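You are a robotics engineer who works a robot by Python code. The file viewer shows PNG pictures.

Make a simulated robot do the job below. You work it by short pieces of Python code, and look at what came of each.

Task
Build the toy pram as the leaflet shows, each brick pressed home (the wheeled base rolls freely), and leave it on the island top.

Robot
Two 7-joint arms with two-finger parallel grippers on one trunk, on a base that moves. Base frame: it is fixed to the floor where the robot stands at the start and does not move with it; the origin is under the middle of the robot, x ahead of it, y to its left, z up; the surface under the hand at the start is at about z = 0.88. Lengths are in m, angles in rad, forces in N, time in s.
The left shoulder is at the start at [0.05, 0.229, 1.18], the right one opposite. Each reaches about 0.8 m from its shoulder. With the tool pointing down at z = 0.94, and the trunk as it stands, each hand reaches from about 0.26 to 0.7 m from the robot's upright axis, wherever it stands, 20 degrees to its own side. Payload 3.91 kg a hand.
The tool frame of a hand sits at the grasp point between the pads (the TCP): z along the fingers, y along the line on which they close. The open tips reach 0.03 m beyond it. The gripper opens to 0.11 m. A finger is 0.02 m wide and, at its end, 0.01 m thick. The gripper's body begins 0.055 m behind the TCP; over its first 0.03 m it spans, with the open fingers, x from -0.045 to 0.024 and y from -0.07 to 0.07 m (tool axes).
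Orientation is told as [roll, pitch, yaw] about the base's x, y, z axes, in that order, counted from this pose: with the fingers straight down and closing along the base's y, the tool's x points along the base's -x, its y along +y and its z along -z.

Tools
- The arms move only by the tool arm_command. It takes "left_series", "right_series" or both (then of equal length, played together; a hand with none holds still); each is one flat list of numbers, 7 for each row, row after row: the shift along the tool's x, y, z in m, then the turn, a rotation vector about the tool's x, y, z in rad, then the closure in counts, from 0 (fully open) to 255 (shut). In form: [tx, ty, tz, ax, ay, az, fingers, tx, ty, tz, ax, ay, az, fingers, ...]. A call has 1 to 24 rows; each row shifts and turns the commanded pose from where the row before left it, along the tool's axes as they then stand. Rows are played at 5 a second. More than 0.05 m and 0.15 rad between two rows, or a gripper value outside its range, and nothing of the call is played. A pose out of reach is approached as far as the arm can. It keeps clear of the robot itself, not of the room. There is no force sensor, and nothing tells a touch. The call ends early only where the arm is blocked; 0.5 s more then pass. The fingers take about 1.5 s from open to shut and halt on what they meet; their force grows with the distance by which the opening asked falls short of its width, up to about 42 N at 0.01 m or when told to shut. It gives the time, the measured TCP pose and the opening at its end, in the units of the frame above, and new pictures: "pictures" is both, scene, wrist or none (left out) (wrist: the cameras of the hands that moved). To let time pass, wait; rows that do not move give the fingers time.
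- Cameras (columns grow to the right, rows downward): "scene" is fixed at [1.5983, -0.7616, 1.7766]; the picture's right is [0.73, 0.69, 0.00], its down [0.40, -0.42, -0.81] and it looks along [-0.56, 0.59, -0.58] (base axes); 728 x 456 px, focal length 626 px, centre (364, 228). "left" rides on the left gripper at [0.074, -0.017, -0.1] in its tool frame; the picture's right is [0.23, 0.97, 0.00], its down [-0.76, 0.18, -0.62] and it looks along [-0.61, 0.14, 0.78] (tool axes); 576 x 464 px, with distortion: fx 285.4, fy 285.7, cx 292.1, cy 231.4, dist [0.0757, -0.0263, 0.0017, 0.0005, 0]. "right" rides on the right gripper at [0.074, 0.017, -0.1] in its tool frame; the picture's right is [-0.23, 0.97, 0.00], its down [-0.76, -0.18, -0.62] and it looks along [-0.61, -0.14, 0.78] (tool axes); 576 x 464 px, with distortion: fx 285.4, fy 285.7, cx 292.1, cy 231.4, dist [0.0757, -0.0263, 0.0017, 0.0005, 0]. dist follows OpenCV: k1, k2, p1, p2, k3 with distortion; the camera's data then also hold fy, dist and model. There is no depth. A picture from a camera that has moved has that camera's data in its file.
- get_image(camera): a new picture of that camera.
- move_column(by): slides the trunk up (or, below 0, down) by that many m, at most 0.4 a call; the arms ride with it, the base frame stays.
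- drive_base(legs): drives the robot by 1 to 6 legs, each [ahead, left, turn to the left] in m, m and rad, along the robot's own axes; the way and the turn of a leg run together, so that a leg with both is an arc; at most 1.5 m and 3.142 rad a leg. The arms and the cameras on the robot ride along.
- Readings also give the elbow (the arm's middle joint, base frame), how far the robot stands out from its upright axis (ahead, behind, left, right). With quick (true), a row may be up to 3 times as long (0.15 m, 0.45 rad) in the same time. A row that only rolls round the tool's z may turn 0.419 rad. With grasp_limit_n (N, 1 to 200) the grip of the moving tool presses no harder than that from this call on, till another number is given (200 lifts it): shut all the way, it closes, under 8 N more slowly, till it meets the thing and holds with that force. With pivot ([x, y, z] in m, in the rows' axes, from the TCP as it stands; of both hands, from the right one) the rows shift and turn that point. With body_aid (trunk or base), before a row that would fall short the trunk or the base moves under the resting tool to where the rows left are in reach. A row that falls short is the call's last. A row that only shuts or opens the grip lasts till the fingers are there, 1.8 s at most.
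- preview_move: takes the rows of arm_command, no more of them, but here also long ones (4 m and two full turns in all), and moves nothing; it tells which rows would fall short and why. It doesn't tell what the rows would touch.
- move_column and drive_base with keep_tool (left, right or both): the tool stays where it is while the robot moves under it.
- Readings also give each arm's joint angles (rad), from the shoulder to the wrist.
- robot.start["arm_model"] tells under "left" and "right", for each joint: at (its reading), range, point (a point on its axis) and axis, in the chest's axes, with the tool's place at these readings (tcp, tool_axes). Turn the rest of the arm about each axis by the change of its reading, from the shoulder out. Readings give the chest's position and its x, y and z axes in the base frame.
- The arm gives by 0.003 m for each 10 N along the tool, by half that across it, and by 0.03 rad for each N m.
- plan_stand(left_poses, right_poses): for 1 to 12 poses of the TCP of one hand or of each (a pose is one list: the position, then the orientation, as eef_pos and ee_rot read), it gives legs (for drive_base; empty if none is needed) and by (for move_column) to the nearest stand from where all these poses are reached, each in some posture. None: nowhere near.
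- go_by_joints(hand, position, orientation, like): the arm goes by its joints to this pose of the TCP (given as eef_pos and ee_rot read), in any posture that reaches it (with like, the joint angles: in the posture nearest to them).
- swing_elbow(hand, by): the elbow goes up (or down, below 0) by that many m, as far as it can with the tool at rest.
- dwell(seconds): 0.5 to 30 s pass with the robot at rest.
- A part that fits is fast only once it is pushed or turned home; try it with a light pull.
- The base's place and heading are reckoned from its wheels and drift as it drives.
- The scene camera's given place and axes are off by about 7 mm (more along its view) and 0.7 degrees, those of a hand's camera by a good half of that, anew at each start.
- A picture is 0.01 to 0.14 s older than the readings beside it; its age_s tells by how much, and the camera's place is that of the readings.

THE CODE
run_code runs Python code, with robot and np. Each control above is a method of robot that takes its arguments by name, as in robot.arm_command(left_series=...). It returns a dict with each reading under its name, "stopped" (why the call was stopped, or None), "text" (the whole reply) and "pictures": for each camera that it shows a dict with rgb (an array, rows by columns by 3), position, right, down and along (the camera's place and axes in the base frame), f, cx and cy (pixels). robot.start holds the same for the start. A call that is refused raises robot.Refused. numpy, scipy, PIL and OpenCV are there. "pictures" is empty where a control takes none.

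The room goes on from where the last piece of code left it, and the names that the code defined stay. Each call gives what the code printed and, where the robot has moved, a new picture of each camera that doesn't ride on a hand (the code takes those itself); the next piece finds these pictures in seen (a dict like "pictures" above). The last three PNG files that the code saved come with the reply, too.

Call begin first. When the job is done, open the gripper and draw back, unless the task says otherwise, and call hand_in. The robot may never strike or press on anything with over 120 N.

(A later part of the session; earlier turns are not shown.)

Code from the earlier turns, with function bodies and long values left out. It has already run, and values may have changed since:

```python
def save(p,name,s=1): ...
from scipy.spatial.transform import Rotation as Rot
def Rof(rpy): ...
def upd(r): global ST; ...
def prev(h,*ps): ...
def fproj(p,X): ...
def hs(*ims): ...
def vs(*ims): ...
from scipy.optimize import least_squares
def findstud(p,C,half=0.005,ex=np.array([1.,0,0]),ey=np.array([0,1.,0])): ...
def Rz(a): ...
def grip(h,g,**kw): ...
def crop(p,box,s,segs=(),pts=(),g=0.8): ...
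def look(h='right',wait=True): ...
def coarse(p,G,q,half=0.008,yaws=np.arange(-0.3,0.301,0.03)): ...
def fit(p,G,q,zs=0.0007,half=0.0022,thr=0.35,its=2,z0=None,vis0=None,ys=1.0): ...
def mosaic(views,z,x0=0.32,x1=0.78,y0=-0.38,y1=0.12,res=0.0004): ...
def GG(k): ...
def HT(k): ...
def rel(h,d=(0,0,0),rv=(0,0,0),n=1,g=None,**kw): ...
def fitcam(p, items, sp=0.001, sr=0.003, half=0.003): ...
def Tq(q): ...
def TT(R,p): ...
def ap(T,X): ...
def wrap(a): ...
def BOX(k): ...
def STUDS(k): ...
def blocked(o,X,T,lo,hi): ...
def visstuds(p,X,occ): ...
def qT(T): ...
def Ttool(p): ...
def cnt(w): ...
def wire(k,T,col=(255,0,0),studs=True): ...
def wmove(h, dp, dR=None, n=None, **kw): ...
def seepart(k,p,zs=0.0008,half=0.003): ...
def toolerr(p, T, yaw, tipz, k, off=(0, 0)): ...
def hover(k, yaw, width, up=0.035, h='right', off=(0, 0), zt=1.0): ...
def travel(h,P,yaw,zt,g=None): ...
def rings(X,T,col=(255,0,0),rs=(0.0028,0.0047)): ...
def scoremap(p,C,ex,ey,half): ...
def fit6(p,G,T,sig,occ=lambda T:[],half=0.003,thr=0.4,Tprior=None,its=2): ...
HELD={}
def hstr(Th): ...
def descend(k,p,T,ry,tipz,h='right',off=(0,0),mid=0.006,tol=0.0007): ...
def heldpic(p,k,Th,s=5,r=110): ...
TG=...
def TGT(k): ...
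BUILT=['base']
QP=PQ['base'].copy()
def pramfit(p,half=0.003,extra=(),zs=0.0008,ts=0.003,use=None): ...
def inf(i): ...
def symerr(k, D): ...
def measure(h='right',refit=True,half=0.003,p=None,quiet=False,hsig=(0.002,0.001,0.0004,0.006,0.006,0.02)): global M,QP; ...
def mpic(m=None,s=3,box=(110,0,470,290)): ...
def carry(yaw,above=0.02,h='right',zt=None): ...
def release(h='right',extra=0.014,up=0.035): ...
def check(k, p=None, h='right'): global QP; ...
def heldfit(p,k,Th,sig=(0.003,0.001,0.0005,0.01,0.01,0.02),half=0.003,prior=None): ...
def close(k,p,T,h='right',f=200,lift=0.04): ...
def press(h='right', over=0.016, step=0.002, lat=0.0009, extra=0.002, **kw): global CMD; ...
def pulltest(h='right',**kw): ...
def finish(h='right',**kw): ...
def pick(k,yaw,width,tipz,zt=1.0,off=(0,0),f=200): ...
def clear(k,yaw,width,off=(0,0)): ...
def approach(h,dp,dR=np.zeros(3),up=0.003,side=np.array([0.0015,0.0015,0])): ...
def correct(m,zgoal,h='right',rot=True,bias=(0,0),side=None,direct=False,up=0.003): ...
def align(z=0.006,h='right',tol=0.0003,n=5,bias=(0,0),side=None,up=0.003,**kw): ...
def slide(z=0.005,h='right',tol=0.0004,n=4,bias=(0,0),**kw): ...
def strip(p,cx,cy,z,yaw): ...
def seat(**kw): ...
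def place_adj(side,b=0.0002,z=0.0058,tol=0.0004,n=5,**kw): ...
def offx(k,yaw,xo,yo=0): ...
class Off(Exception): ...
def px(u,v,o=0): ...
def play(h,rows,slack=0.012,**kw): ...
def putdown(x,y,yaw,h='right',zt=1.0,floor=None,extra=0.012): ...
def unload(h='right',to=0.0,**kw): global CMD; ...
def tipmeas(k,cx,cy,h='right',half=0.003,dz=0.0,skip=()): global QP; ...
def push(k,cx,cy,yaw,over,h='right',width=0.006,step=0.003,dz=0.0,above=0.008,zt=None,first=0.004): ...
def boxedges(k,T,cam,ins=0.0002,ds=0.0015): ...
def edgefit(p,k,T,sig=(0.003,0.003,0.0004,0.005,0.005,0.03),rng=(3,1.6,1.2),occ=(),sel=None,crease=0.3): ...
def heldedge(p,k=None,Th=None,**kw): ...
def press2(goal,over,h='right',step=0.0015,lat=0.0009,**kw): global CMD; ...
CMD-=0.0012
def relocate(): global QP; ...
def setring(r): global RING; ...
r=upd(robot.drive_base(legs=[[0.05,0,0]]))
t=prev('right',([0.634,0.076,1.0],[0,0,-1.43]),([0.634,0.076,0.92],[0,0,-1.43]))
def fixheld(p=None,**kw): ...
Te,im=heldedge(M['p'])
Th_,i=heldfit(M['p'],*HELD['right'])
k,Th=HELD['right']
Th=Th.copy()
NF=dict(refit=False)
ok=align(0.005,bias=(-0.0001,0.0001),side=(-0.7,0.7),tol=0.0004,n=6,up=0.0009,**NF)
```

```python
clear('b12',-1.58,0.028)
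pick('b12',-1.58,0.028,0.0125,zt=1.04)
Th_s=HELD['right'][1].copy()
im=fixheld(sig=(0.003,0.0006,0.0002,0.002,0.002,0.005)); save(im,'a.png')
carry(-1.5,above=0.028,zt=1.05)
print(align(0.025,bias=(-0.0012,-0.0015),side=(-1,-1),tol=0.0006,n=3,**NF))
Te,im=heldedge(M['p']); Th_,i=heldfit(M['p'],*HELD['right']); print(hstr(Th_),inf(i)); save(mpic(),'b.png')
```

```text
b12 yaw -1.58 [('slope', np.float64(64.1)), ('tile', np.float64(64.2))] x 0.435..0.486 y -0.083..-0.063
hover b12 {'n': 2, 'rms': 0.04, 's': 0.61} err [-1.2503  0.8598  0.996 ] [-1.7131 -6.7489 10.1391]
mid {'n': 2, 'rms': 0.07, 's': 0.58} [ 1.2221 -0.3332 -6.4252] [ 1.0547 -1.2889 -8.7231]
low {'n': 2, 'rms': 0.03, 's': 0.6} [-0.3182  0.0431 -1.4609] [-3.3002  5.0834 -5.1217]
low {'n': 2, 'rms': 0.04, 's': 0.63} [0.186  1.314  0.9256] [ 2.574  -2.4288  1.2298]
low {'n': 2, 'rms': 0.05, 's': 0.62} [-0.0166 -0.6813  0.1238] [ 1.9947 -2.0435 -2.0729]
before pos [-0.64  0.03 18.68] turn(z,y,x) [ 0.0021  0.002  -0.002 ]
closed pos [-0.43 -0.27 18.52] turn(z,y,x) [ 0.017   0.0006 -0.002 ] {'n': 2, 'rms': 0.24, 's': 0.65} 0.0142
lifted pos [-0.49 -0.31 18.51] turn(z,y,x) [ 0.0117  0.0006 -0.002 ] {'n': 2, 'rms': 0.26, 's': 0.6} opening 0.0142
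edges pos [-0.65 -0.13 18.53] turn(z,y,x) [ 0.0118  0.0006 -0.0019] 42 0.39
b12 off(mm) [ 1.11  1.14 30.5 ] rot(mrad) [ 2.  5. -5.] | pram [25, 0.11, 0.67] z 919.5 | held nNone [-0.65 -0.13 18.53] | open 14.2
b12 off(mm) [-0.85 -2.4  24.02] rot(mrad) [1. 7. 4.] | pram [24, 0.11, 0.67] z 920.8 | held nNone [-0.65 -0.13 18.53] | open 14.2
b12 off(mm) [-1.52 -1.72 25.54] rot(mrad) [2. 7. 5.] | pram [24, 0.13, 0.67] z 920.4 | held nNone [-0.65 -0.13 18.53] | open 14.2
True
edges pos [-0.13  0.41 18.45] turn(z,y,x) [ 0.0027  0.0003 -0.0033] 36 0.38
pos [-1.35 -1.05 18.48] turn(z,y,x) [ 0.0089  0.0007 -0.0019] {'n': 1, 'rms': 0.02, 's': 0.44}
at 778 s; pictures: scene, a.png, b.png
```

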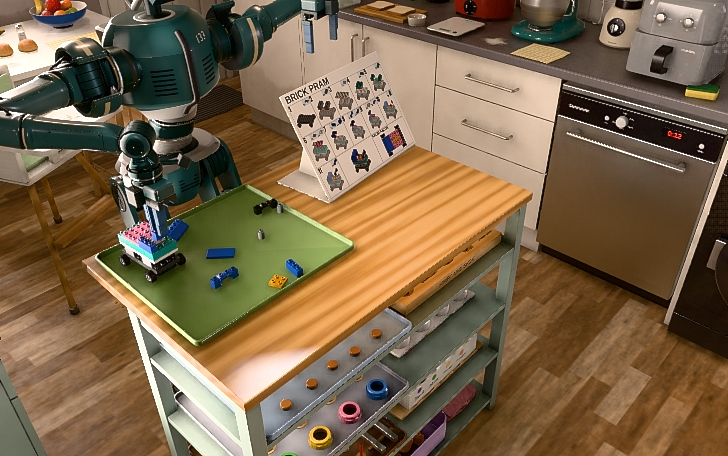

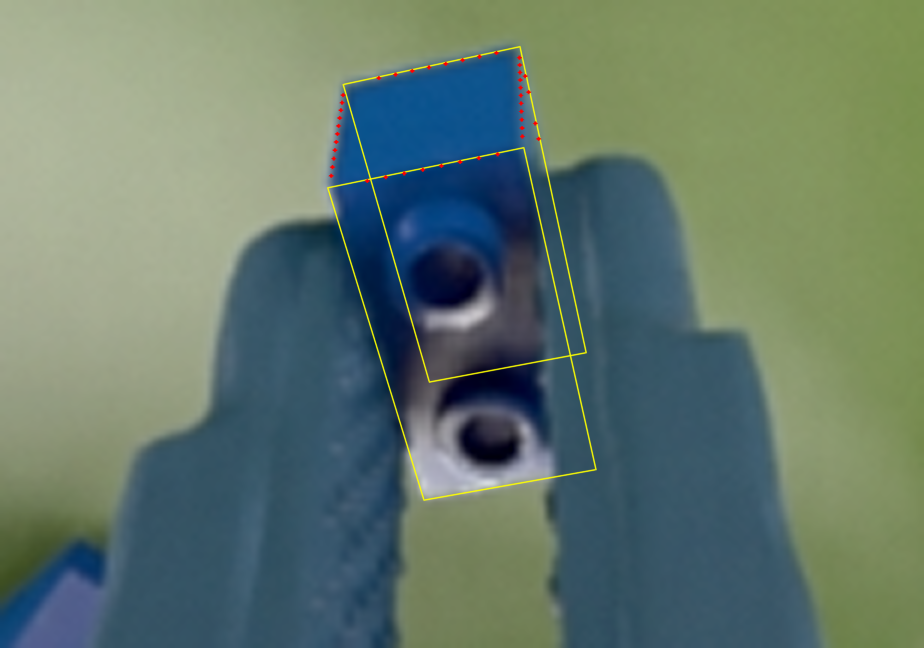

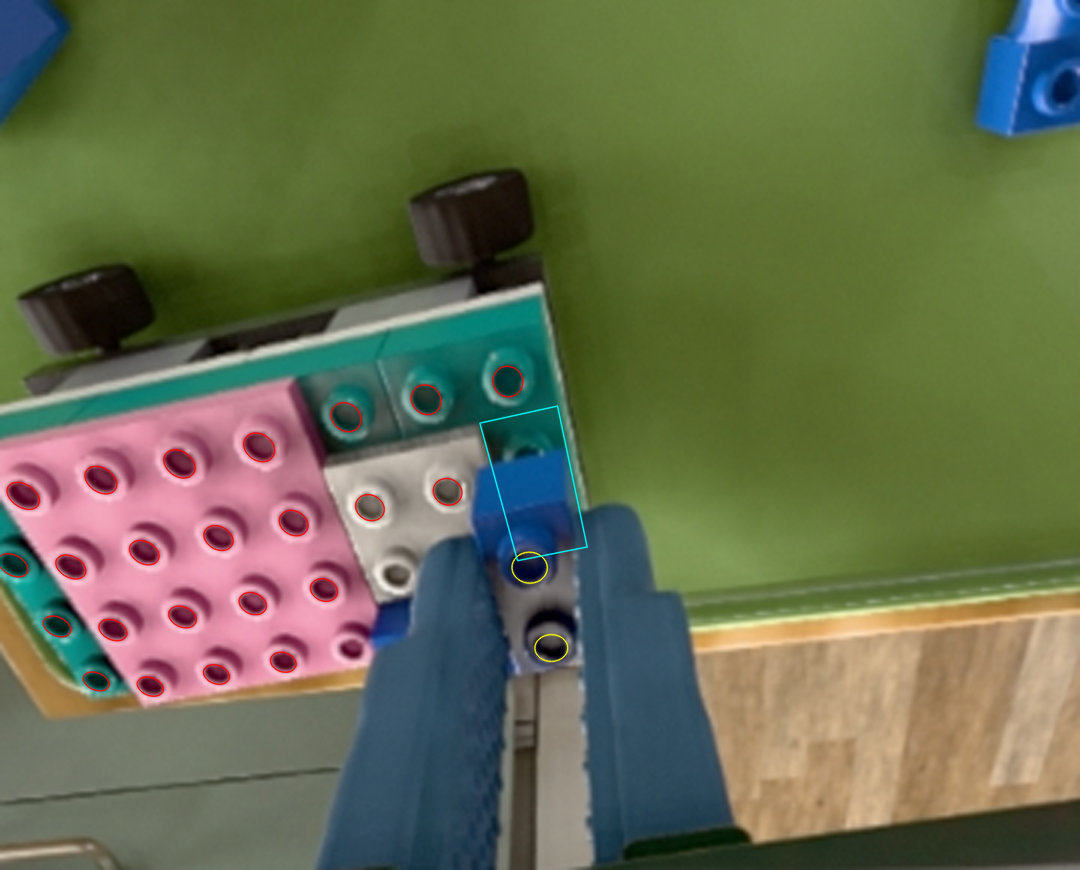

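```python
k,Th=HELD['right']; Th=Th.copy(); Th[:3,:3]=Rz(-0.008)@Th[:3,:3]; Th[0,3]=-0.00055; Th[1,3]=-0.0001; HELD['right']=(k,Th); print(hstr(Th))
wmove('right',[0,0,0.009-M['d'][2]],step=0.004); measure(**NF)
wmove('right',[0,0,0.0054-M['d'][2]],step=0.002); measure(**NF)
ok=align(0.0052,bias=(-0.0001,0.0),side=(-0.7,-0.7),tol=0.0004,n=6,up=0.0009,**NF); print(ok)
if np.hypot(*M['d'][:2])<0.0006:
    ok=press2(0.0005,0.007,step=0.001,**NF); print(ok); save(mpic(),'b.png')
```

```text
pos [-0.55 -0.1  18.53] turn(z,y,x) [ 0.0038  0.0006 -0.0019]
b12 off(mm) [-1.48 -1.84  9.02] rot(mrad) [ 0.  6. 12.] | pram [23, 0.1, 0.66] z 920.7 | held nNone [-0.55 -0.1  18.53] | open 14.2
b12 off(mm) [-2.16 -2.53  5.14] rot(mrad) [ 1.  6. 12.] | pram [23, 0.12, 0.67] z 920.4 | held nNone [-0.55 -0.1  18.53] | open 14.2
b12 off(mm) [-2.17 -2.44  5.2 ] rot(mrad) [ 1.  6. 11.] | pram [23, 0.11, 0.66] z 920.4 | held nNone [-0.55 -0.1  18.53] | open 14.2
b12 off(mm) [-0.07  0.66  5.13] rot(mrad) [ 0.  6. -3.] | pram [23, 0.08, 0.67] z 920.1 | held nNone [-0.55 -0.1  18.53] | open 14.2
b12 off(mm) [-0.36  0.26  4.97] rot(mrad) [ 0.  5. -3.] | pram [23, 0.1, 0.65] z 920.2 | held nNone [-0.55 -0.1  18.53] | open 14.2
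True
cmd 2.8 b12 off(mm) [-0.31  0.25  3.78] rot(mrad) [ 2.  6. -7.] | pram [23, 0.12, 0.67] z 920.9 | held nNone [-0.55 -0.1  18.53] | open 14.2
cmd 1.8 b12 off(mm) [-0.28  0.27  3.52] rot(mrad) [ 2.  7. -7.] | pram [23, 0.11, 0.66] z 921.0 | held nNone [-0.55 -0.1  18.53] | open 14.2
cmd 0.8 b12 off(mm) [-0.28  0.29  3.02] rot(mrad) [ 3.  7. -7.] | pram [23, 0.12, 0.66] z 920.4 | held nNone [-0.55 -0.1  18.53] | open 14.2
cmd -0.2 b12 off(mm) [-0.25  0.35  1.93] rot(mrad) [ 2.  8. -8.] | pram [23, 0.12, 0.65] z 920.7 | held nNone [-0.55 -0.1  18.53] | open 14.2
cmd -1.2 b12 off(mm) [-0.23  0.34  0.78] rot(mrad) [ 1.  7. -8.] | pram [23, 0.13, 0.65] z 921.1 | held nNone [-0.55 -0.1  18.53] | open 14.2
cmd -2.2 b12 off(mm) [-0.24  0.37  0.12] rot(mrad) [ 2.  7. -8.] | pram [23, 0.12, 0.67] z 920.4 | held nNone [-0.55 -0.1  18.53] | open 14.2
True
at 791 s; pictures: scene, b.png
```

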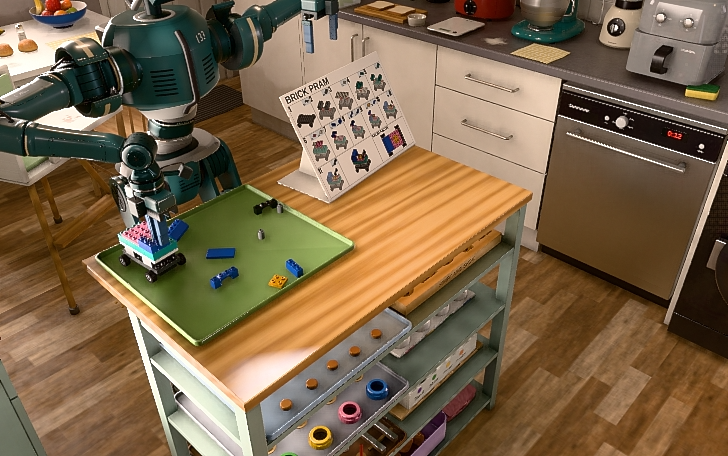

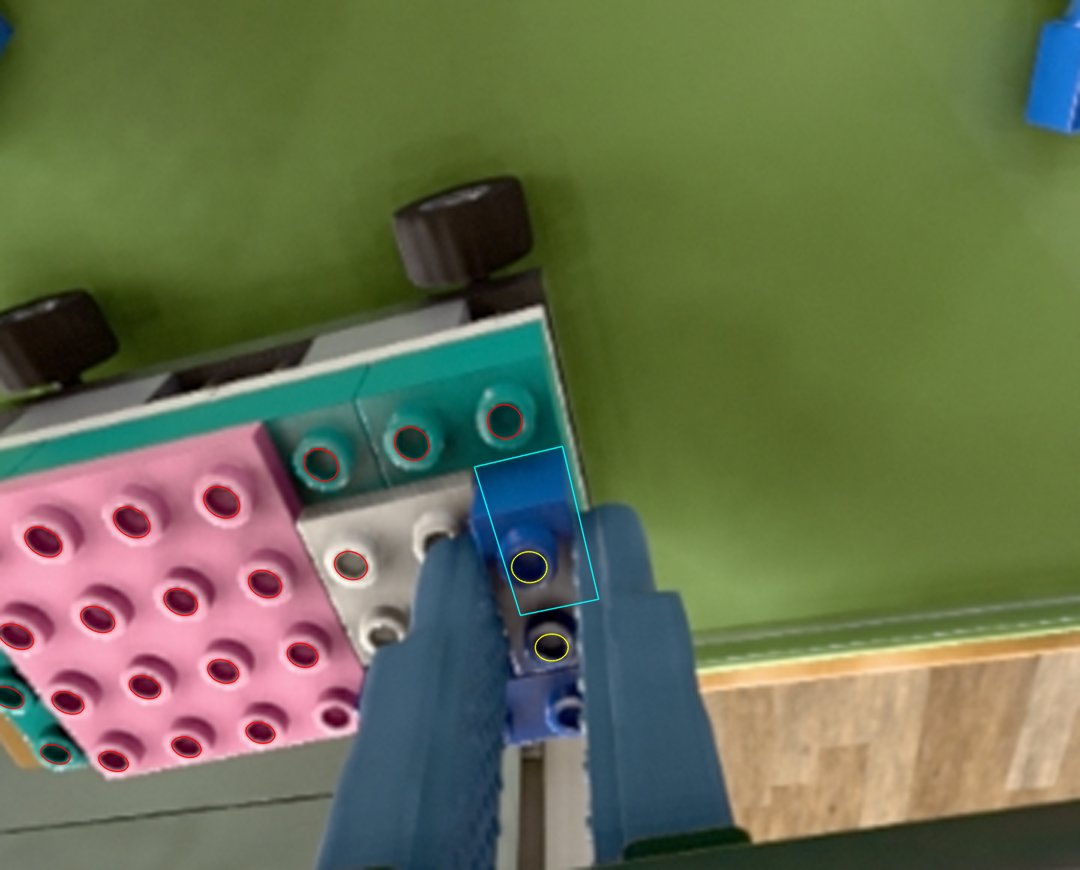

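```python
for s in (0.001,0.001):
    wmove('right',[0,0,-s]); CMD-=s; measure(**NF)
unload(**NF)
if pulltest(**NF):
    finish(extra=0.008)
    clear('b13a',-0.15,0.028,offx('b13a',-0.15,0.005))
    t=prev('right',([0.716,-0.065,1.04],[0,0,-0.15]),([0.716,-0.065,0.92],[0,0,-0.15]))
```

```text
b12 off(mm) [-0.24  0.37  0.11] rot(mrad) [ 2.  7. -8.] | pram [23, 0.1, 0.67] z 920.4 | held nNone [-0.55 -0.1  18.53] | open 14.2
b12 off(mm) [-0.22  0.39  0.04] rot(mrad) [ 1.  7. -8.] | pram [23, 0.11, 0.67] z 920.5 | held nNone [-0.55 -0.1  18.53] | open 14.2
unloaded b12 off(mm) [-0.23  0.36  0.13] rot(mrad) [ 1.  6. -8.] | pram [23, 0.13, 0.67] z 920.4 | held nNone [-0.55 -0.1  18.53] | open 14.2
pull b12 off(mm) [-0.76 -0.17  1.91] rot(mrad) [ 1. -8. -3.] | pram [23, 0.24, 0.67] z 920.5 | held nNone [-0.55 -0.1  18.53] | open 14.2
back b12 off(mm) [-0.25  0.39  0.3 ] rot(mrad) [ 1.  5. -7.] | pram [23, 0.09, 0.65] z 920.6 | held nNone [-0.55 -0.1  18.53] | open 14.2
LOOSE
at 796 s; pictures: scene
```

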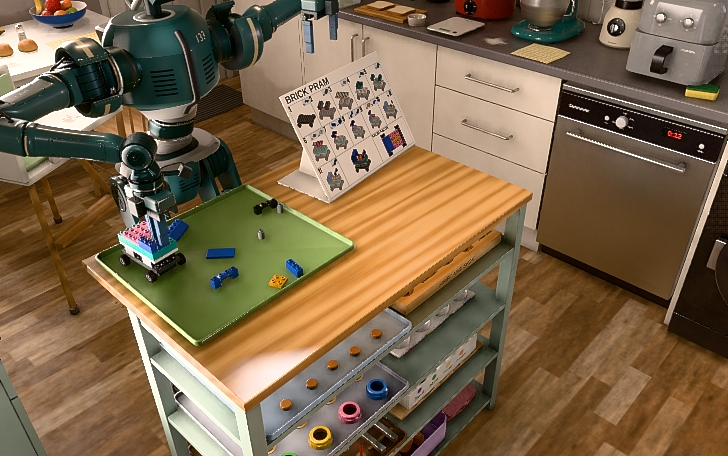

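```python
_pf=pramfit
TS=0.003
def pramfit(p,half=0.003,extra=(),zs=None,ts=None,use=None):
    return _pf(p,half,extra,zs or (0.0008 if TS<0.01 else 0.005),ts or TS,use)
def tilt(): 
    R=Rz(QP[3]).T@M['Tp'][:3,:3]; return (Rot.from_matrix(R).as_rotvec()*1e3).round(0)
TS=0.05
measure(**NF); print(tilt())
wmove('right',[0,0,0.002],step=0.002); measure(**NF); print(tilt())
wmove('right',[0,0,-0.002],step=0.002); measure(**NF); print(tilt())
wmove('right',[0,0,-0.0045],step=0.0015); CMD=-0.0045; measure(**NF); print(tilt())
unload(**NF); print(tilt()); TS=0.003
```

```text
b12 off(mm) [-0.24  0.39  0.29] rot(mrad) [-0.  6. -7.] | pram [23, 0.1, 0.65] z 920.6 | held nNone [-0.55 -0.1  18.53] | open 14.2
[ 3. -1.  0.]
b12 off(mm) [-0.22  0.41  0.22] rot(mrad) [ -1. -12.  -6.] | pram [23, 0.11, 0.67] z 921.5 | held nNone [-0.55 -0.1  18.53] | open 14.2
[ 5. 17. -0.]
b12 off(mm) [-0.28  0.32  0.33] rot(mrad) [  0.   6. -10.] | pram [23, 0.13, 0.66] z 920.0 | held nNone [-0.55 -0.1  18.53] | open 14.2
[ 4. -1.  0.]
b12 off(mm) [-0.29  0.31  0.22] rot(mrad) [ -2.   9. -11.] | pram [23, 0.11, 0.67] z 920.7 | held nNone [-0.55 -0.1  18.53] | open 14.2
[ 4. -1.  0.]
unloaded b12 off(mm) [-0.27  0.37  0.21] rot(mrad) [-1.  7. -3.] | pram [23, 0.11, 0.67] z 920.2 | held nNone [-0.55 -0.1  18.53] | open 14.2
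[ 3. -2.  0.]
at 801 s; pictures: scene
```

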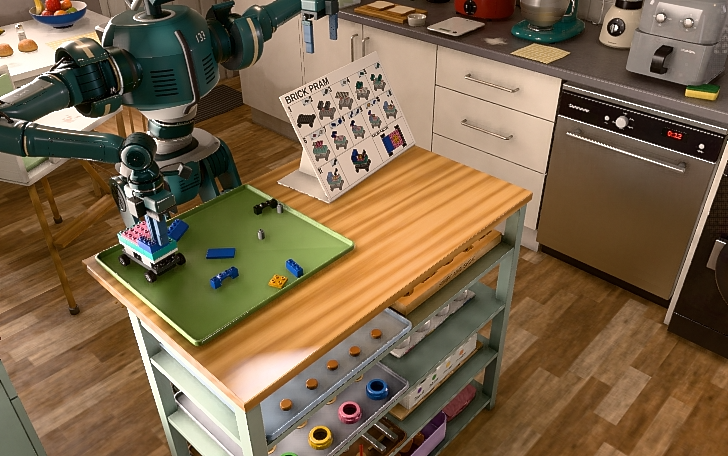

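```python
def pulltest(h='right',**kw):
    global TS
    TS=0.05
    try:
        m=measure(h,quiet=True,**kw); z0=m['d'][2]
        wmove(h,[0,0,0.002],step=0.002); print('pull',end=' '); m=measure(h,**kw); ok=m['d'][2]-z0<0.0007; print('tilt',tilt())
    finally: TS=0.003
    wmove(h,[0,0,-0.002],step=0.002); print('back',end=' '); measure(h,**kw); print('FAST' if ok else 'LOOSE'); return ok
finish(extra=0.008)
o=offx('b13a',-0.15,0.0048); clear('b13a',-0.15,0.028,o)
t=prev('right',([0.716,-0.065,1.04],[0,0,-0.15]),([0.716,-0.065,0.92],[0,0,-0.15]))
if 'every' in t:
    pick('b13a',-0.15,0.028,0.0127,zt=1.05,off=o)
    im=fixheld(sig=(0.003,0.0006,0.0002,0.002,0.002,0.005)); save(im,'a.png')
```

```text
check b12 [ 0.   -0.88  2.15] [  9.  -0. -16.] {'n': 2, 'rms': 0.09, 's': 0.61} pram {'n': 25, 'rms': 0.15, 's': 0.66} [ 0.4585 -0.2682  0.92   -3.0555]
b13a yaw -0.15 [('yel', np.float64(6.5)), ('barch', np.float64(94.9))] x 0.701..0.729 y -0.093..-0.039
every row is in reach
hover b13a {'n': 3, 'rms': 0.07, 's': 0.61} err [ 0.6099  1.3785 -2.7439] [-0.6896  2.1602  1.2344]
mid {'n': 3, 'rms': 0.06, 's': 0.58} [ 0.6453  0.0691 -6.7272] [-1.2028  1.8328  4.98  ]
low {'n': 3, 'rms': 0.14, 's': 0.59} [ 0.2951 -0.6898  0.2194] [-2.1617  2.2474 -4.0356]
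before pos [-5.16 -0.71 18.79] turn(z,y,x) [-3.1376  0.0019  0.0025]
closed pos [-3.96 -0.41 18.83] turn(z,y,x) [3.1416 0.0018 0.0025] {'n': 1, 'rms': 0.01, 's': 0.72} 0.0142
lifted pos [-3.99 -0.39 18.82] turn(z,y,x) [-3.1416  0.0018  0.0025] {'n': 1, 'rms': 0.01, 's': 0.74} opening 0.0142
edges pos [-4.7   0.13 18.86] turn(z,y,x) [3.1396 0.0019 0.0027] 56 0.26
at 815 s; pictures: scene, b.png, a.png
```

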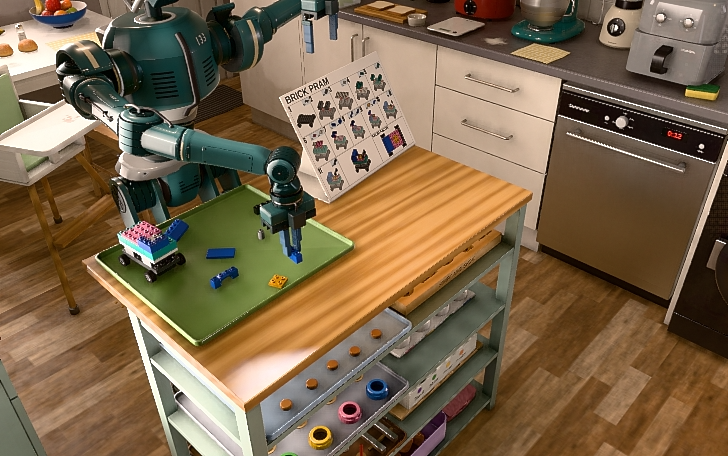

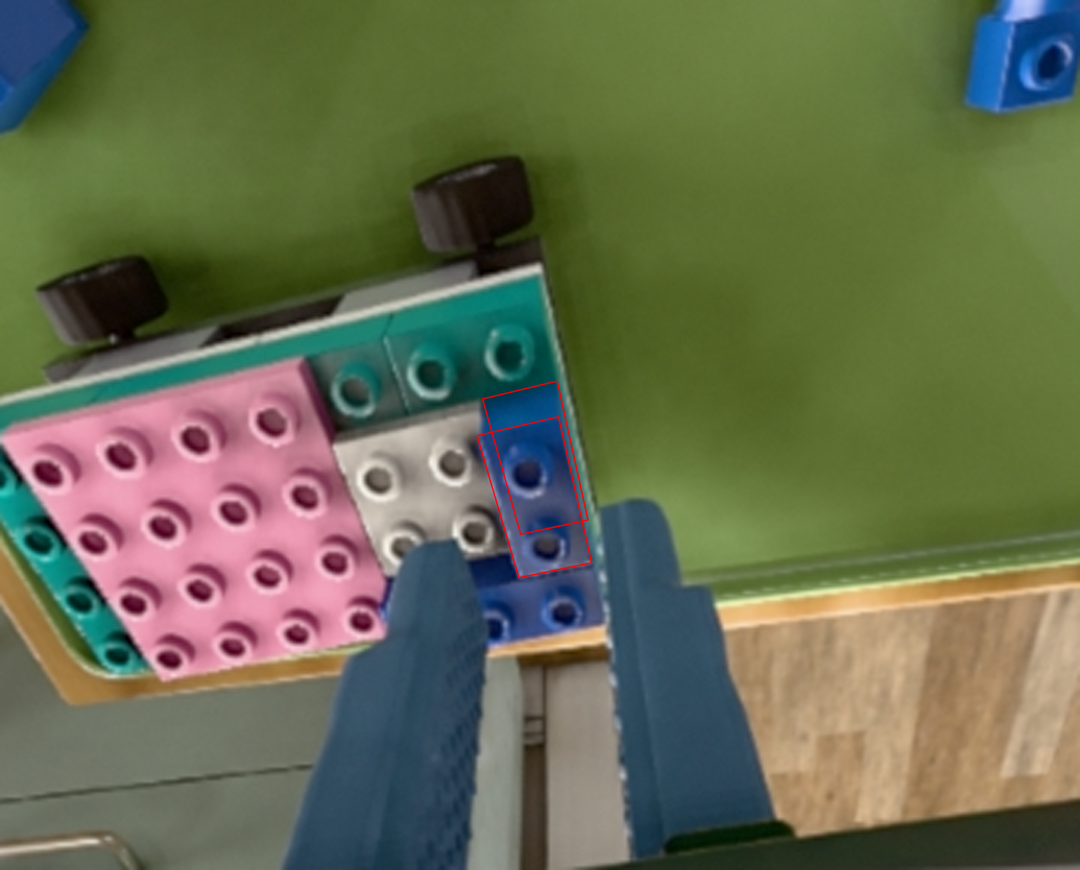

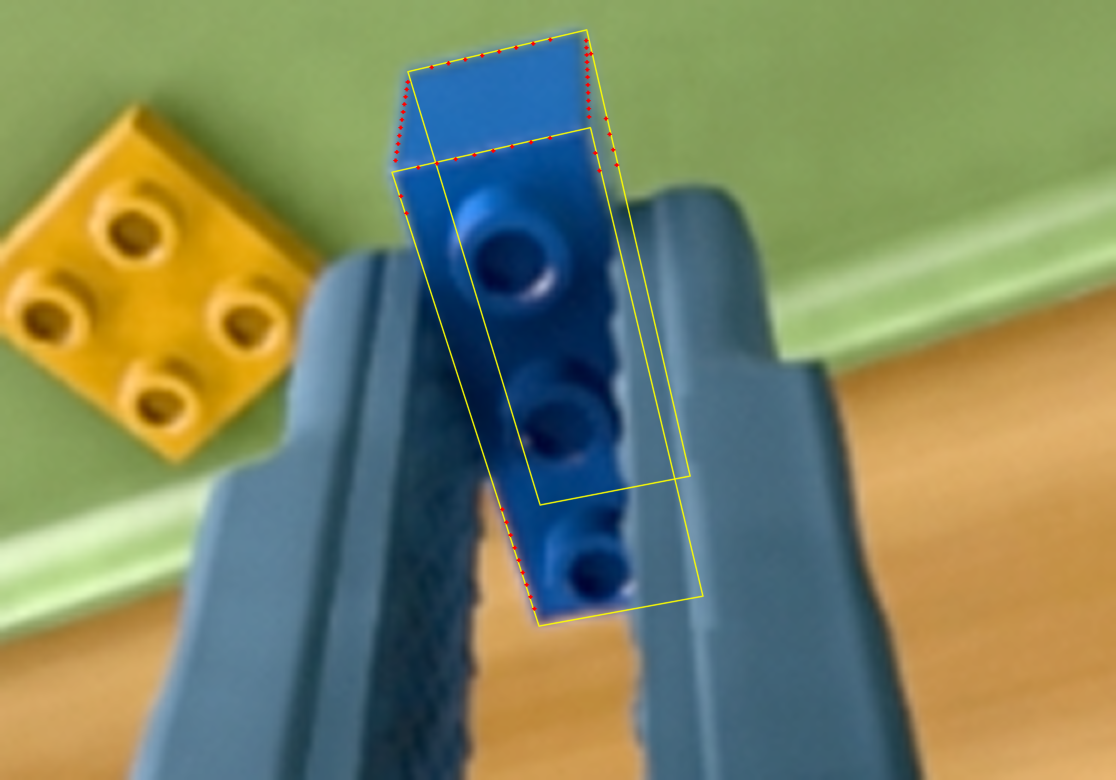

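```python
def setheld(x=None,y=None,z=None,dyaw=0):
    k,Th=HELD['right']; Th=Th.copy()
    for i,v in enumerate((x,y,z)):
        if v is not None: Th[i,3]=v/1e3
    Th[:3,:3]=Rz(dyaw)@Th[:3,:3]; HELD['right']=(k,Th)
setheld(-4.4,-0.15)
carry(0.09,above=0.028,zt=1.05)
print(align(0.025,bias=(-0.0012,-0.0015),side=(-1,-1),tol=0.0007,n=3,**NF))
if M['d'][1]<-0.0006:
    wmove('right',[0,0,0.009-M['d'][2]],step=0.004); measure(**NF)
    wmove('right',[0,0,0.0054-M['d'][2]],step=0.002); measure(**NF)
    ok=align(0.0052,bias=(-0.0001,-0.0001),side=(-0.7,-0.7),tol=0.0004,n=6,up=0.0009,**NF); print(ok)
save(mpic(),'b.png')
```

```text
b13a off(mm) [ 3.61 -0.74 28.44] rot(mrad) [  3. -11.   0.] | pram [19, 0.24, 0.62] z 920.1 | held nNone [-4.4  -0.15 18.86] | open 14.2
b13a off(mm) [-3.13 -1.57 25.4 ] rot(mrad) [ 4.  2. -0.] | pram [19, 0.31, 0.64] z 920.2 | held nNone [-4.4  -0.15 18.86] | open 14.2
b13a off(mm) [-0.7  -1.3  25.09] rot(mrad) [4. 1. 0.] | pram [19, 0.28, 0.63] z 920.0 | held nNone [-4.4  -0.15 18.86] | open 14.2
True
b13a off(mm) [-1.33 -0.62  9.69] rot(mrad) [2. 2. 0.] | pram [19, 0.36, 0.61] z 920.6 | held nNone [-4.4  -0.15 18.86] | open 14.2
b13a off(mm) [-1.71 -0.39  5.08] rot(mrad) [2. 2. 1.] | pram [19, 0.34, 0.64] z 920.4 | held nNone [-4.4  -0.15 18.86] | open 14.2
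b13a off(mm) [-1.76 -0.4   5.13] rot(mrad) [3. 2. 1.] | pram [19, 0.31, 0.63] z 920.4 | held nNone [-4.4  -0.15 18.86] | open 14.2
b13a off(mm) [-0.89  0.08  4.9 ] rot(mrad) [3. 1. 0.] | pram [18, 0.35, 0.63] z 920.4 | held nNone [-4.4  -0.15 18.86] | open 14.2
b13a off(mm) [-0.41 -0.8   5.81] rot(mrad) [2. 2. 1.] | pram [20, 0.32, 0.63] z 920.6 | held nNone [-4.4  -0.15 18.86] | open 14.2
b13a off(mm) [-0.85  0.08  4.65] rot(mrad) [2. 1. 6.] | pram [18, 0.33, 0.62] z 920.6 | held nNone [-4.4  -0.15 18.86] | open 14.2
b13a off(mm) [-0.65 -0.05  5.07] rot(mrad) [ 2.  1. -4.] | pram [18, 0.35, 0.62] z 920.4 | held nNone [-4.4  -0.15 18.86] | open 14.2
b13a off(mm) [-0.36 -0.63  4.91] rot(mrad) [ 1.  1. -3.] | pram [19, 0.33, 0.61] z 919.7 | held nNone [-4.4  -0.15 18.86] | open 14.2
b13a off(mm) [-1.55 -0.15  6.3 ] rot(mrad) [2. 2. 0.] | pram [19, 0.32, 0.63] z 919.7 | held nNone [-4.4  -0.15 18.86] | open 14.2
False
at 838 s; pictures: scene, b.png
```

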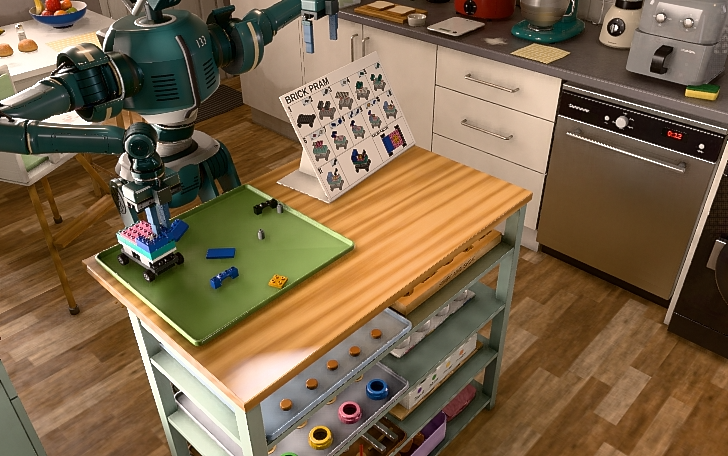

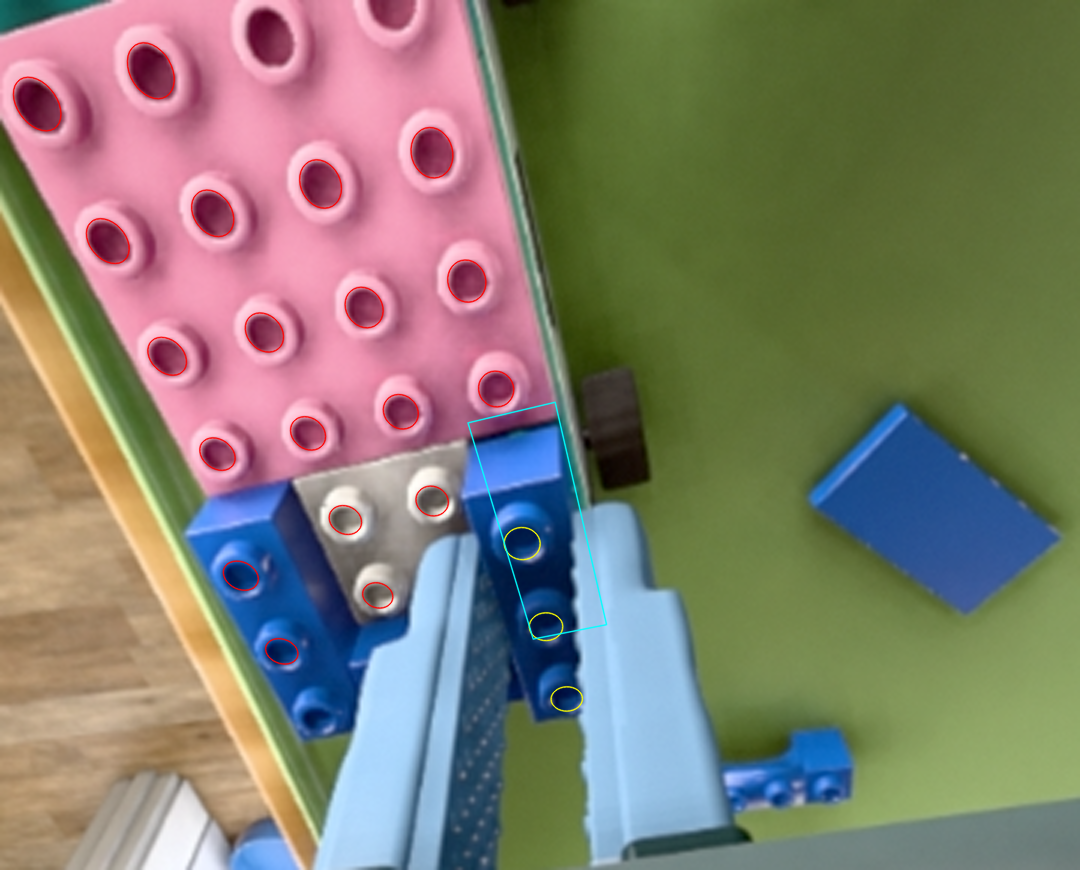

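```python
print(QP)
setheld(-3.95,-0.15)
wmove('right',[0,0,-0.001]); measure(**NF)
ok=align(0.005,bias=(-0.0001,-0.0001),side=(-0.7,-0.7),tol=0.0004,n=6,up=0.0009,**NF); print(ok)
if np.hypot(*M['d'][:2])<0.0006: seat(over=0.009,step=0.0015,**NF)
```

```text
[ 0.4544 -0.2692  0.9201 -3.0662]
b13a off(mm) [-1.1  -0.28  4.72] rot(mrad) [2. 3. 1.] | pram [19, 0.31, 0.63] z 920.5 | held nNone [-3.95 -0.15 18.86] | open 14.2
b13a off(mm) [-1.1  -0.26  4.76] rot(mrad) [2. 3. 1.] | pram [19, 0.32, 0.63] z 920.6 | held nNone [-3.95 -0.15 18.86] | open 14.2
b13a off(mm) [-0.14  0.09  4.27] rot(mrad) [1. 1. 5.] | pram [18, 0.34, 0.61] z 920.4 | held nNone [-3.95 -0.15 18.86] | open 14.2
True
cmd 2.5 b13a off(mm) [-0.18 -0.26  3.44] rot(mrad) [-0.  1.  8.] | pram [18, 0.33, 0.62] z 920.6 | held nNone [-3.95 -0.15 18.86] | open 14.2
cmd 1.0 b13a off(mm) [-0.21 -0.26  2.91] rot(mrad) [1. 4. 7.] | pram [18, 0.35, 0.62] z 920.3 | held nNone [-3.95 -0.15 18.86] | open 14.2
cmd -0.5 b13a off(mm) [-0.18 -0.23  2.51] rot(mrad) [5. 5. 7.] | pram [17, 0.34, 0.59] z 919.7 | held nNone [-3.95 -0.15 18.86] | open 14.2
cmd -2.0 b13a off(mm) [-0.19 -0.25  1.75] rot(mrad) [3. 5. 7.] | pram [17, 0.31, 0.62] z 921.1 | held nNone [-3.95 -0.15 18.86] | open 14.2
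cmd -3.5 b13a off(mm) [-0.2  -0.23 -0.15] rot(mrad) [5. 5. 7.] | pram [17, 0.27, 0.62] z 920.6 | held nNone [-3.95 -0.15 18.86] | open 14.2
cmd -5.5 b13a off(mm) [-0.2  -0.22 -0.22] rot(mrad) [3. 4. 7.] | pram [17, 0.29, 0.62] z 920.2 | held nNone [-3.95 -0.15 18.86] | open 14.2
unloaded b13a off(mm) [-0.18 -0.24 -0.14] rot(mrad) [3. 4. 8.] | pram [17, 0.31, 0.62] z 920.3 | held nNone [-3.95 -0.15 18.86] | open 14.2
pull b13a off(mm) [-0.07 -0.54  0.66] rot(mrad) [ 6. -0.  9.] | pram [17, 0.26, 0.62] z 921.8 | held nNone [-3.95 -0.15 18.86] | open 14.2
tilt [ 0.  5. -0.]
back b13a off(mm) [-0.14 -0.4   0.38] rot(mrad) [5. 2. 9.] | pram [17, 0.29, 0.62] z 920.9 | held nNone [-3.95 -0.15 18.86] | open 14.2
FAST
check b13a [ 0.33 -0.38  0.53] [-0.  0.  7.] {'n': 3, 'rms': 0.08, 's': 0.69} pram {'n': 21, 'rms': 0.26, 's': 0.65} [ 0.4539 -0.2686  0.9195 -3.0738]
at 854 s; pictures: scene, b.png
```

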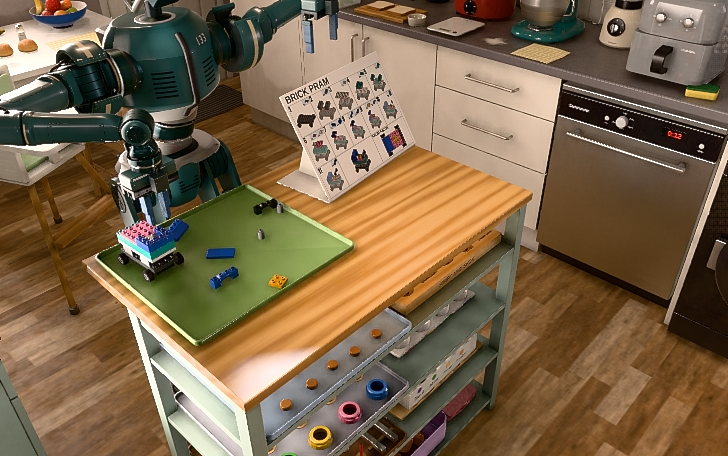

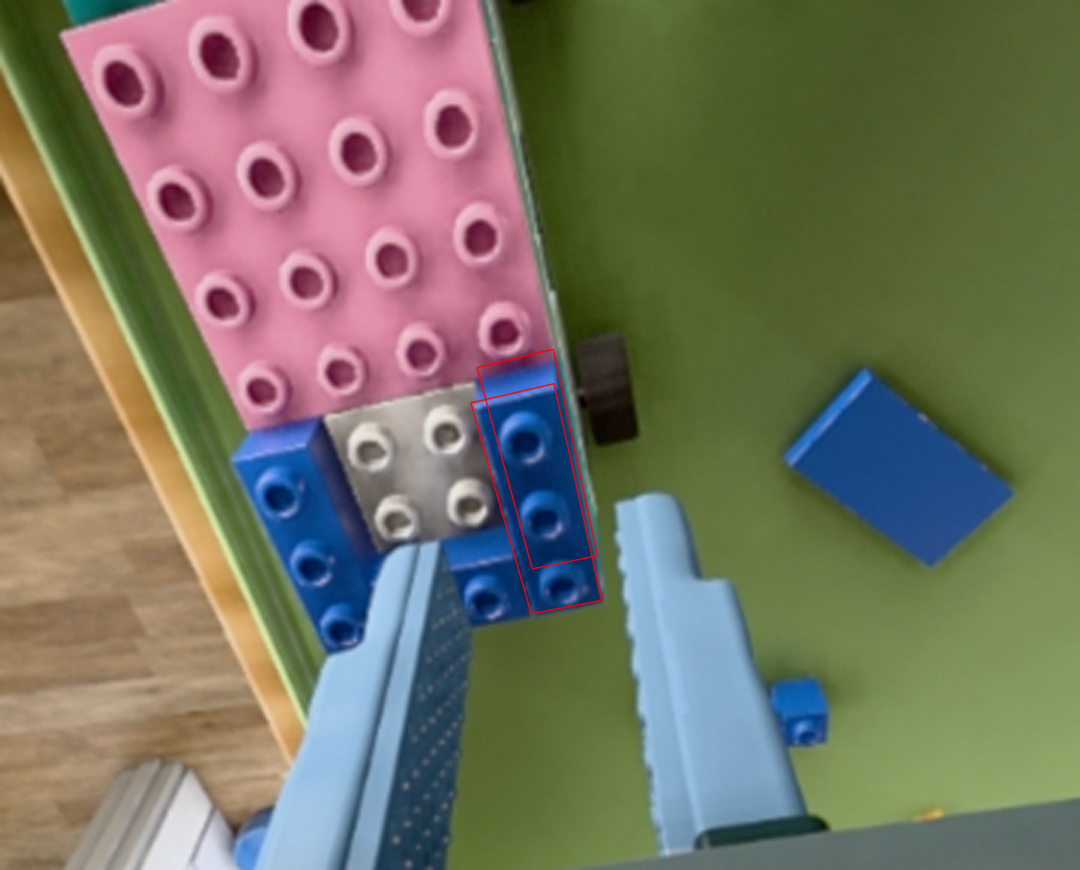

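```python
p=push('b13a',-0.038,-0.024,0.07,0.007,width=0.0,step=0.0025)
p=push('b13b',-0.038,0.024,0.07,0.007,width=0.0,step=0.0025,zt=1.04)
grip('right',cnt(0.10))
VW=[]
for yaw in (0.07,-1.5,-3.07,-4.5):
    c=ap(Tq(QP),np.array([-0.03,0,0.064])); P=c+Rof([0,0,yaw])@np.array([-0.025,-0.01,0])+[0,0,0.05]
    travel('right',P,yaw,P[2]); VW.append(look())
def multi(views,parts,ref):
    # each part's offset against the reference parts, from all views together
    TP=[pramfit(p,0.004,use=ref)[0] for p in views]
    for k in parts:
        ob=[]
        for p,Tp in zip(views,TP):
            Xs=ap(Tp@TGT(k),STUDS(k))
            for j in np.where(visstuds(p,Xs,[(Tp@TGT(b),)+BOX(b) for b in BUILT]))[0]:
                u,s,_=findstud(p,Xs[j],0.0025)
                if s>0.4: ob.append((p,Tp,j,u))
        if not ob: print(k,'none'); continue
        f=lambda x: np.concatenate([fproj(p,ap(Tp,ap(TGT(k),STUDS(k)[j])+x))[0]-u for p,Tp,j,u in ob])
        s=least_squares(f,np.zeros(3),x_scale=1e-3); print(k,(s.x*1e3).round(2),len(ob),s.fun.std().round(2))
multi(VW,['b13a','b13b','b12','w22','pink','teal1'],['pink','w22'])
save(vs(hs(*[crop(p,(150,20,430,250),2.5) for p in VW[:2]]),hs(*[crop(p,(150,20,430,250),2.5) for p in VW[2:]])),'a.png')
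```

```text
tip [0.11 0.39 8.74] | part [ 0.28 -0.25 -0.15] [ 0.  0. -0.] 1 | pram [20, 0.31, 0.63] [ 0.4539 -0.269   0.9201 -3.0732]
tip [0.12 0.42 5.09] | part [ 0.17 -0.16 -0.09] [ 0.  0. -0.] 1 | pram [20, 0.34, 0.63] [ 0.4536 -0.2688  0.9206 -3.0739]
tip [0.11 0.43 5.14] | part [ 0.16 -0.16 -0.09] [ 0.  0. -0.] 1 | pram [20, 0.34, 0.63] [ 0.4536 -0.2688  0.9206 -3.0738]
cmd 0.0 tip [-0.58 -0.24  0.1 ] | part [ 0.5  -0.33 -0.27] [ 0.  0. -1.] 1 | pram [20, 0.32, 0.64] [ 0.4544 -0.2687  0.9204 -3.0745]
cmd -2.5 tip [-0.52 -0.18  0.07] | part [ 0.57 -0.29 -0.3 ] [ 0.  0. -0.] 1 | pram [20, 0.32, 0.64] [ 0.4546 -0.2679  0.9205 -3.076 ]
cmd -5.0 tip [-0.55 -0.05 -0.04] | part [ 0.58 -0.16 -0.29] [ 0.  0. -0.] 1 | pram [20, 0.32, 0.63] [ 0.4549 -0.2681  0.9209 -3.0756]
cmd -7.5 tip [-0.6   0.01 -0.11] | part [ 0.58 -0.13 -0.29] [ 0.  0. -0.] 1 | pram [20, 0.32, 0.64] [ 0.455  -0.2682  0.9206 -3.0743]
tip [-0.3   0.71  9.18] | part [0.11 0.54 0.03] [ 0. -0.  1.] 1 | pram [19, 0.18, 0.67] [ 0.4532 -0.2687  0.9206 -3.07  ]
tip [-0.4  -0.62  5.62] | part [0.1  0.52 0.03] [ 0. -0.  1.] 1 | pram [19, 0.18, 0.67] [ 0.4539 -0.2689  0.9201 -3.0696]
tip [-0.42 -0.6   5.62] | part [0.09 0.53 0.04] [ 0. -0.  1.] 1 | pram [19, 0.18, 0.67] [ 0.4539 -0.2689  0.9201 -3.0692]
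cmd 0.0 tip [-0.42 -0.79  0.43] | part [ 0.33  0.46 -0.08] [-0.  0.  1.] 1 | pram [19, 0.18, 0.67] [ 0.4537 -0.2687  0.9203 -3.0695]
cmd -2.5 tip [-0.41 -1.    0.3 ] | part [ 0.38  0.22 -0.14] [-0.  0.  0.] 1 | pram [19, 0.21, 0.66] [ 0.4537 -0.2688  0.9202 -3.0716]
cmd -5.0 tip [-0.44 -1.13  0.18] | part [-0. -0. -0.] [ 0.  0. -0.] 0 | pram [19, 0.19, 0.66] [ 0.4545 -0.2686  0.9202 -3.0716]
cmd -7.5 tip [-0.46 -1.07  0.14] | part [ 0. -0.  0.] [-0. -0.  0.] 0 | pram [19, 0.21, 0.66] [ 0.4547 -0.2687  0.9208 -3.0702]
b13a [ 0.09 -0.01  0.15] 12 0.18
b13b [0.1  0.17 0.08] 12 0.15
b12 [0.11 0.09 0.21] 8 0.16
w22 [ 0.04  0.03 -0.04] 16 0.13
pink [-0.02 -0.01  0.03] 53 0.1
teal1 [ 0.16  0.02 -0.1 ] 12 0.09
at 887 s; pictures: scene, a.png
```

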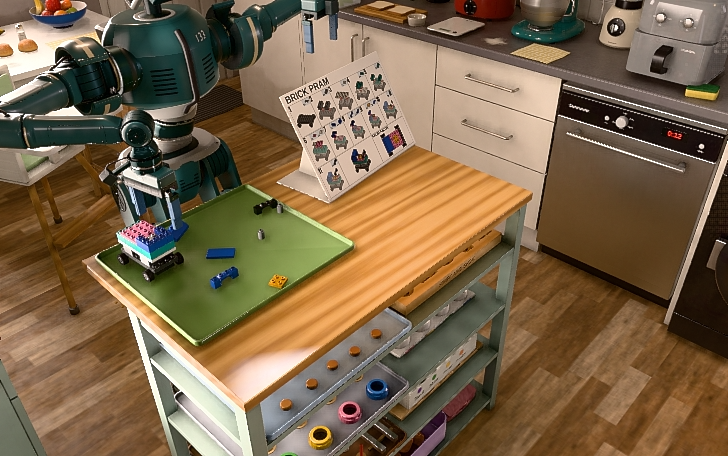

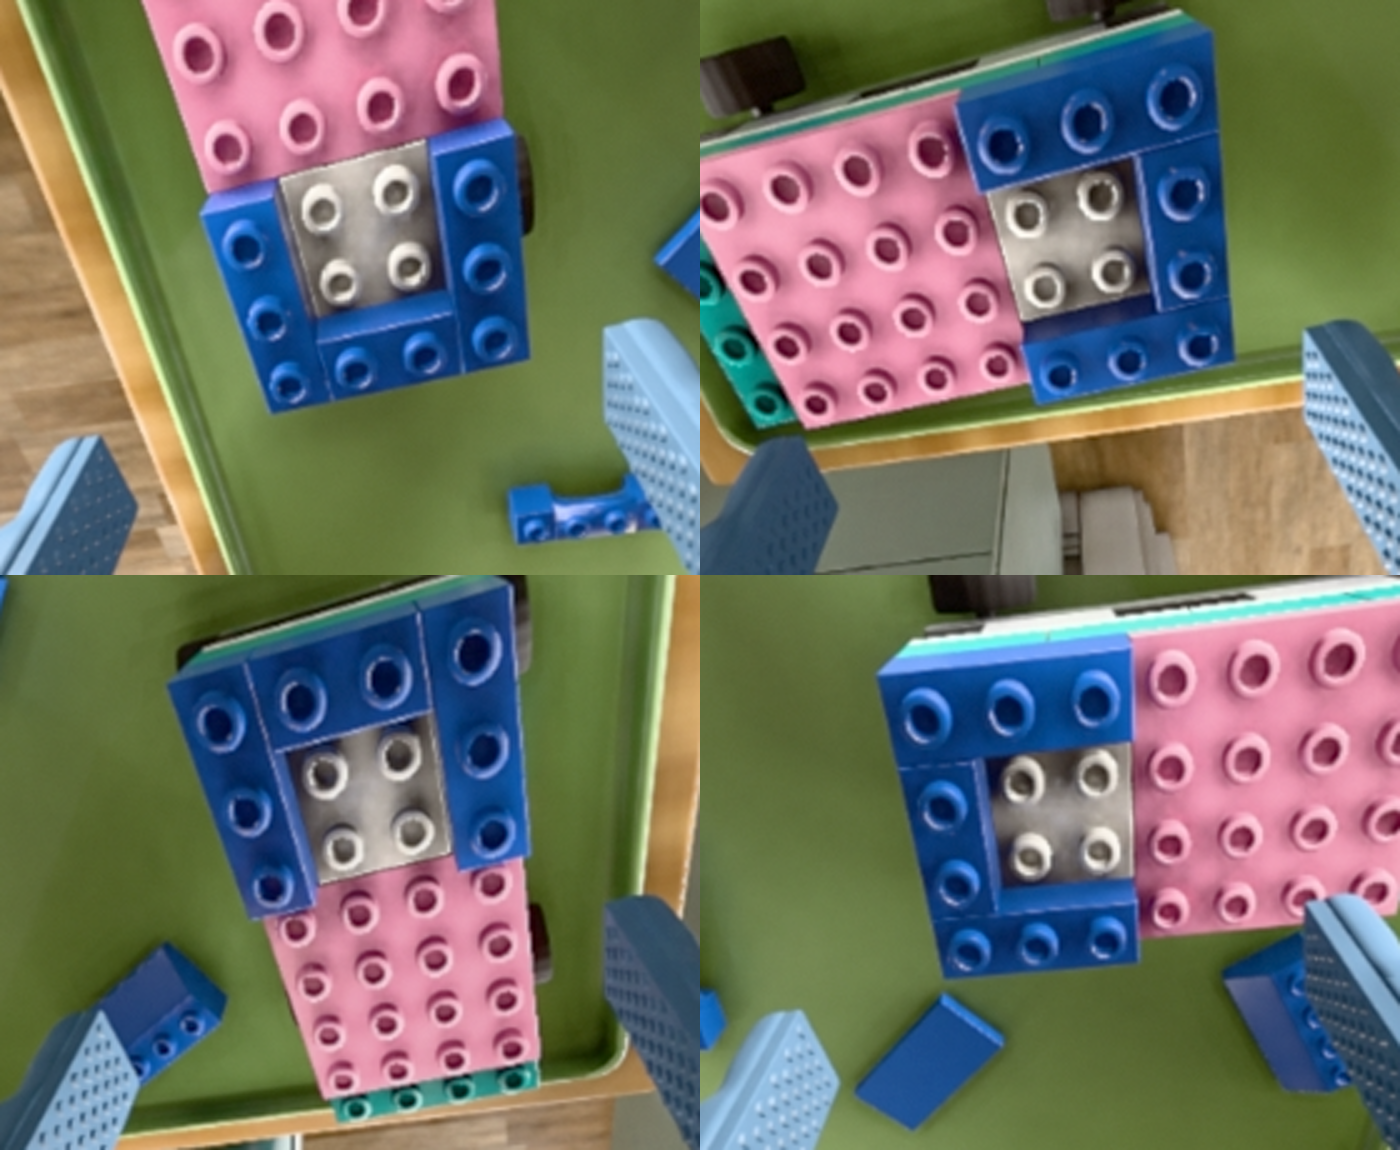

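```python
clear('barch',0,0.078)
pick('barch',0.0,0.078,0.006,zt=1.05)
archsel=lambda E: ~((E[:,2]<-0.008)&(np.abs(E[:,0])<0.018))
Te,im=heldedge(look(),sel=archsel,sig=(0.003,0.0006,0.0002,0.002,0.002,0.02)); save(im,'a.png')
carry(0.07,above=0.02,zt=1.06)
m=measure(half=0.005); Te2,im=heldedge(M['p'],sel=archsel,sig=(0.003,0.0006,0.0002,0.002,0.002,0.02)); print(hstr(M['Th'])); save(mpic(),'b.png')
```

```text
barch yaw -0.01 [('tile', np.float64(45.6)), ('yel', np.float64(69.9))] x 0.619..0.640 y -0.242..-0.141
hover barch {'n': 4, 'rms': 0.06, 's': 0.6} err [ 1.9846 -2.1478  1.4407] [-2.707  -7.3111  1.4022]
mid {'n': 4, 'rms': 0.16, 's': 0.57} [ 0.4418 -1.0534 -6.3897] [-0.9237  3.0008  4.5766]
low {'n': 4, 'rms': 0.11, 's': 0.56} [-0.6774  0.8973 -0.4631] [ 2.3559 -0.0271 -5.6952]
low {'n': 4, 'rms': 0.13, 's': 0.53} [0.1806 0.1829 0.2719] [2.3602 0.8719 5.7942]
before pos [-0.17  0.21 12.03] turn(z,y,x) [ 1.565   0.0009 -0.0024]
closed pos [-0.06 -0.49 12.12] turn(z,y,x) [ 1.5715  0.0009 -0.0026] {'n': 3, 'rms': 0.07, 's': 0.51} 0.0623
lifted pos [-0.15 -0.4  12.28] turn(z,y,x) [ 1.5715  0.0009 -0.0025] {'n': 3, 'rms': 0.07, 's': 0.49} opening 0.0622
edges pos [-1.04 -0.45 12.21] turn(z,y,x) [ 1.5706  0.0008 -0.0025] 46 0.26
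barch off(mm) [-1.   -1.98 21.87] rot(mrad) [-5. -6. -3.] | pram [18, 0.14, 0.61] z 920.2 | held n3 [ 0.09 -0.57 12.15] | open 62.2
edges pos [-0.94 -0.39 12.17] turn(z,y,x) [ 1.5684  0.001  -0.0025] 36 0.39
pos [ 0.09 -0.57 12.15] turn(z,y,x) [ 1.5747  0.0009 -0.003 ]
at 908 s; pictures: scene, a.png, b.png
```

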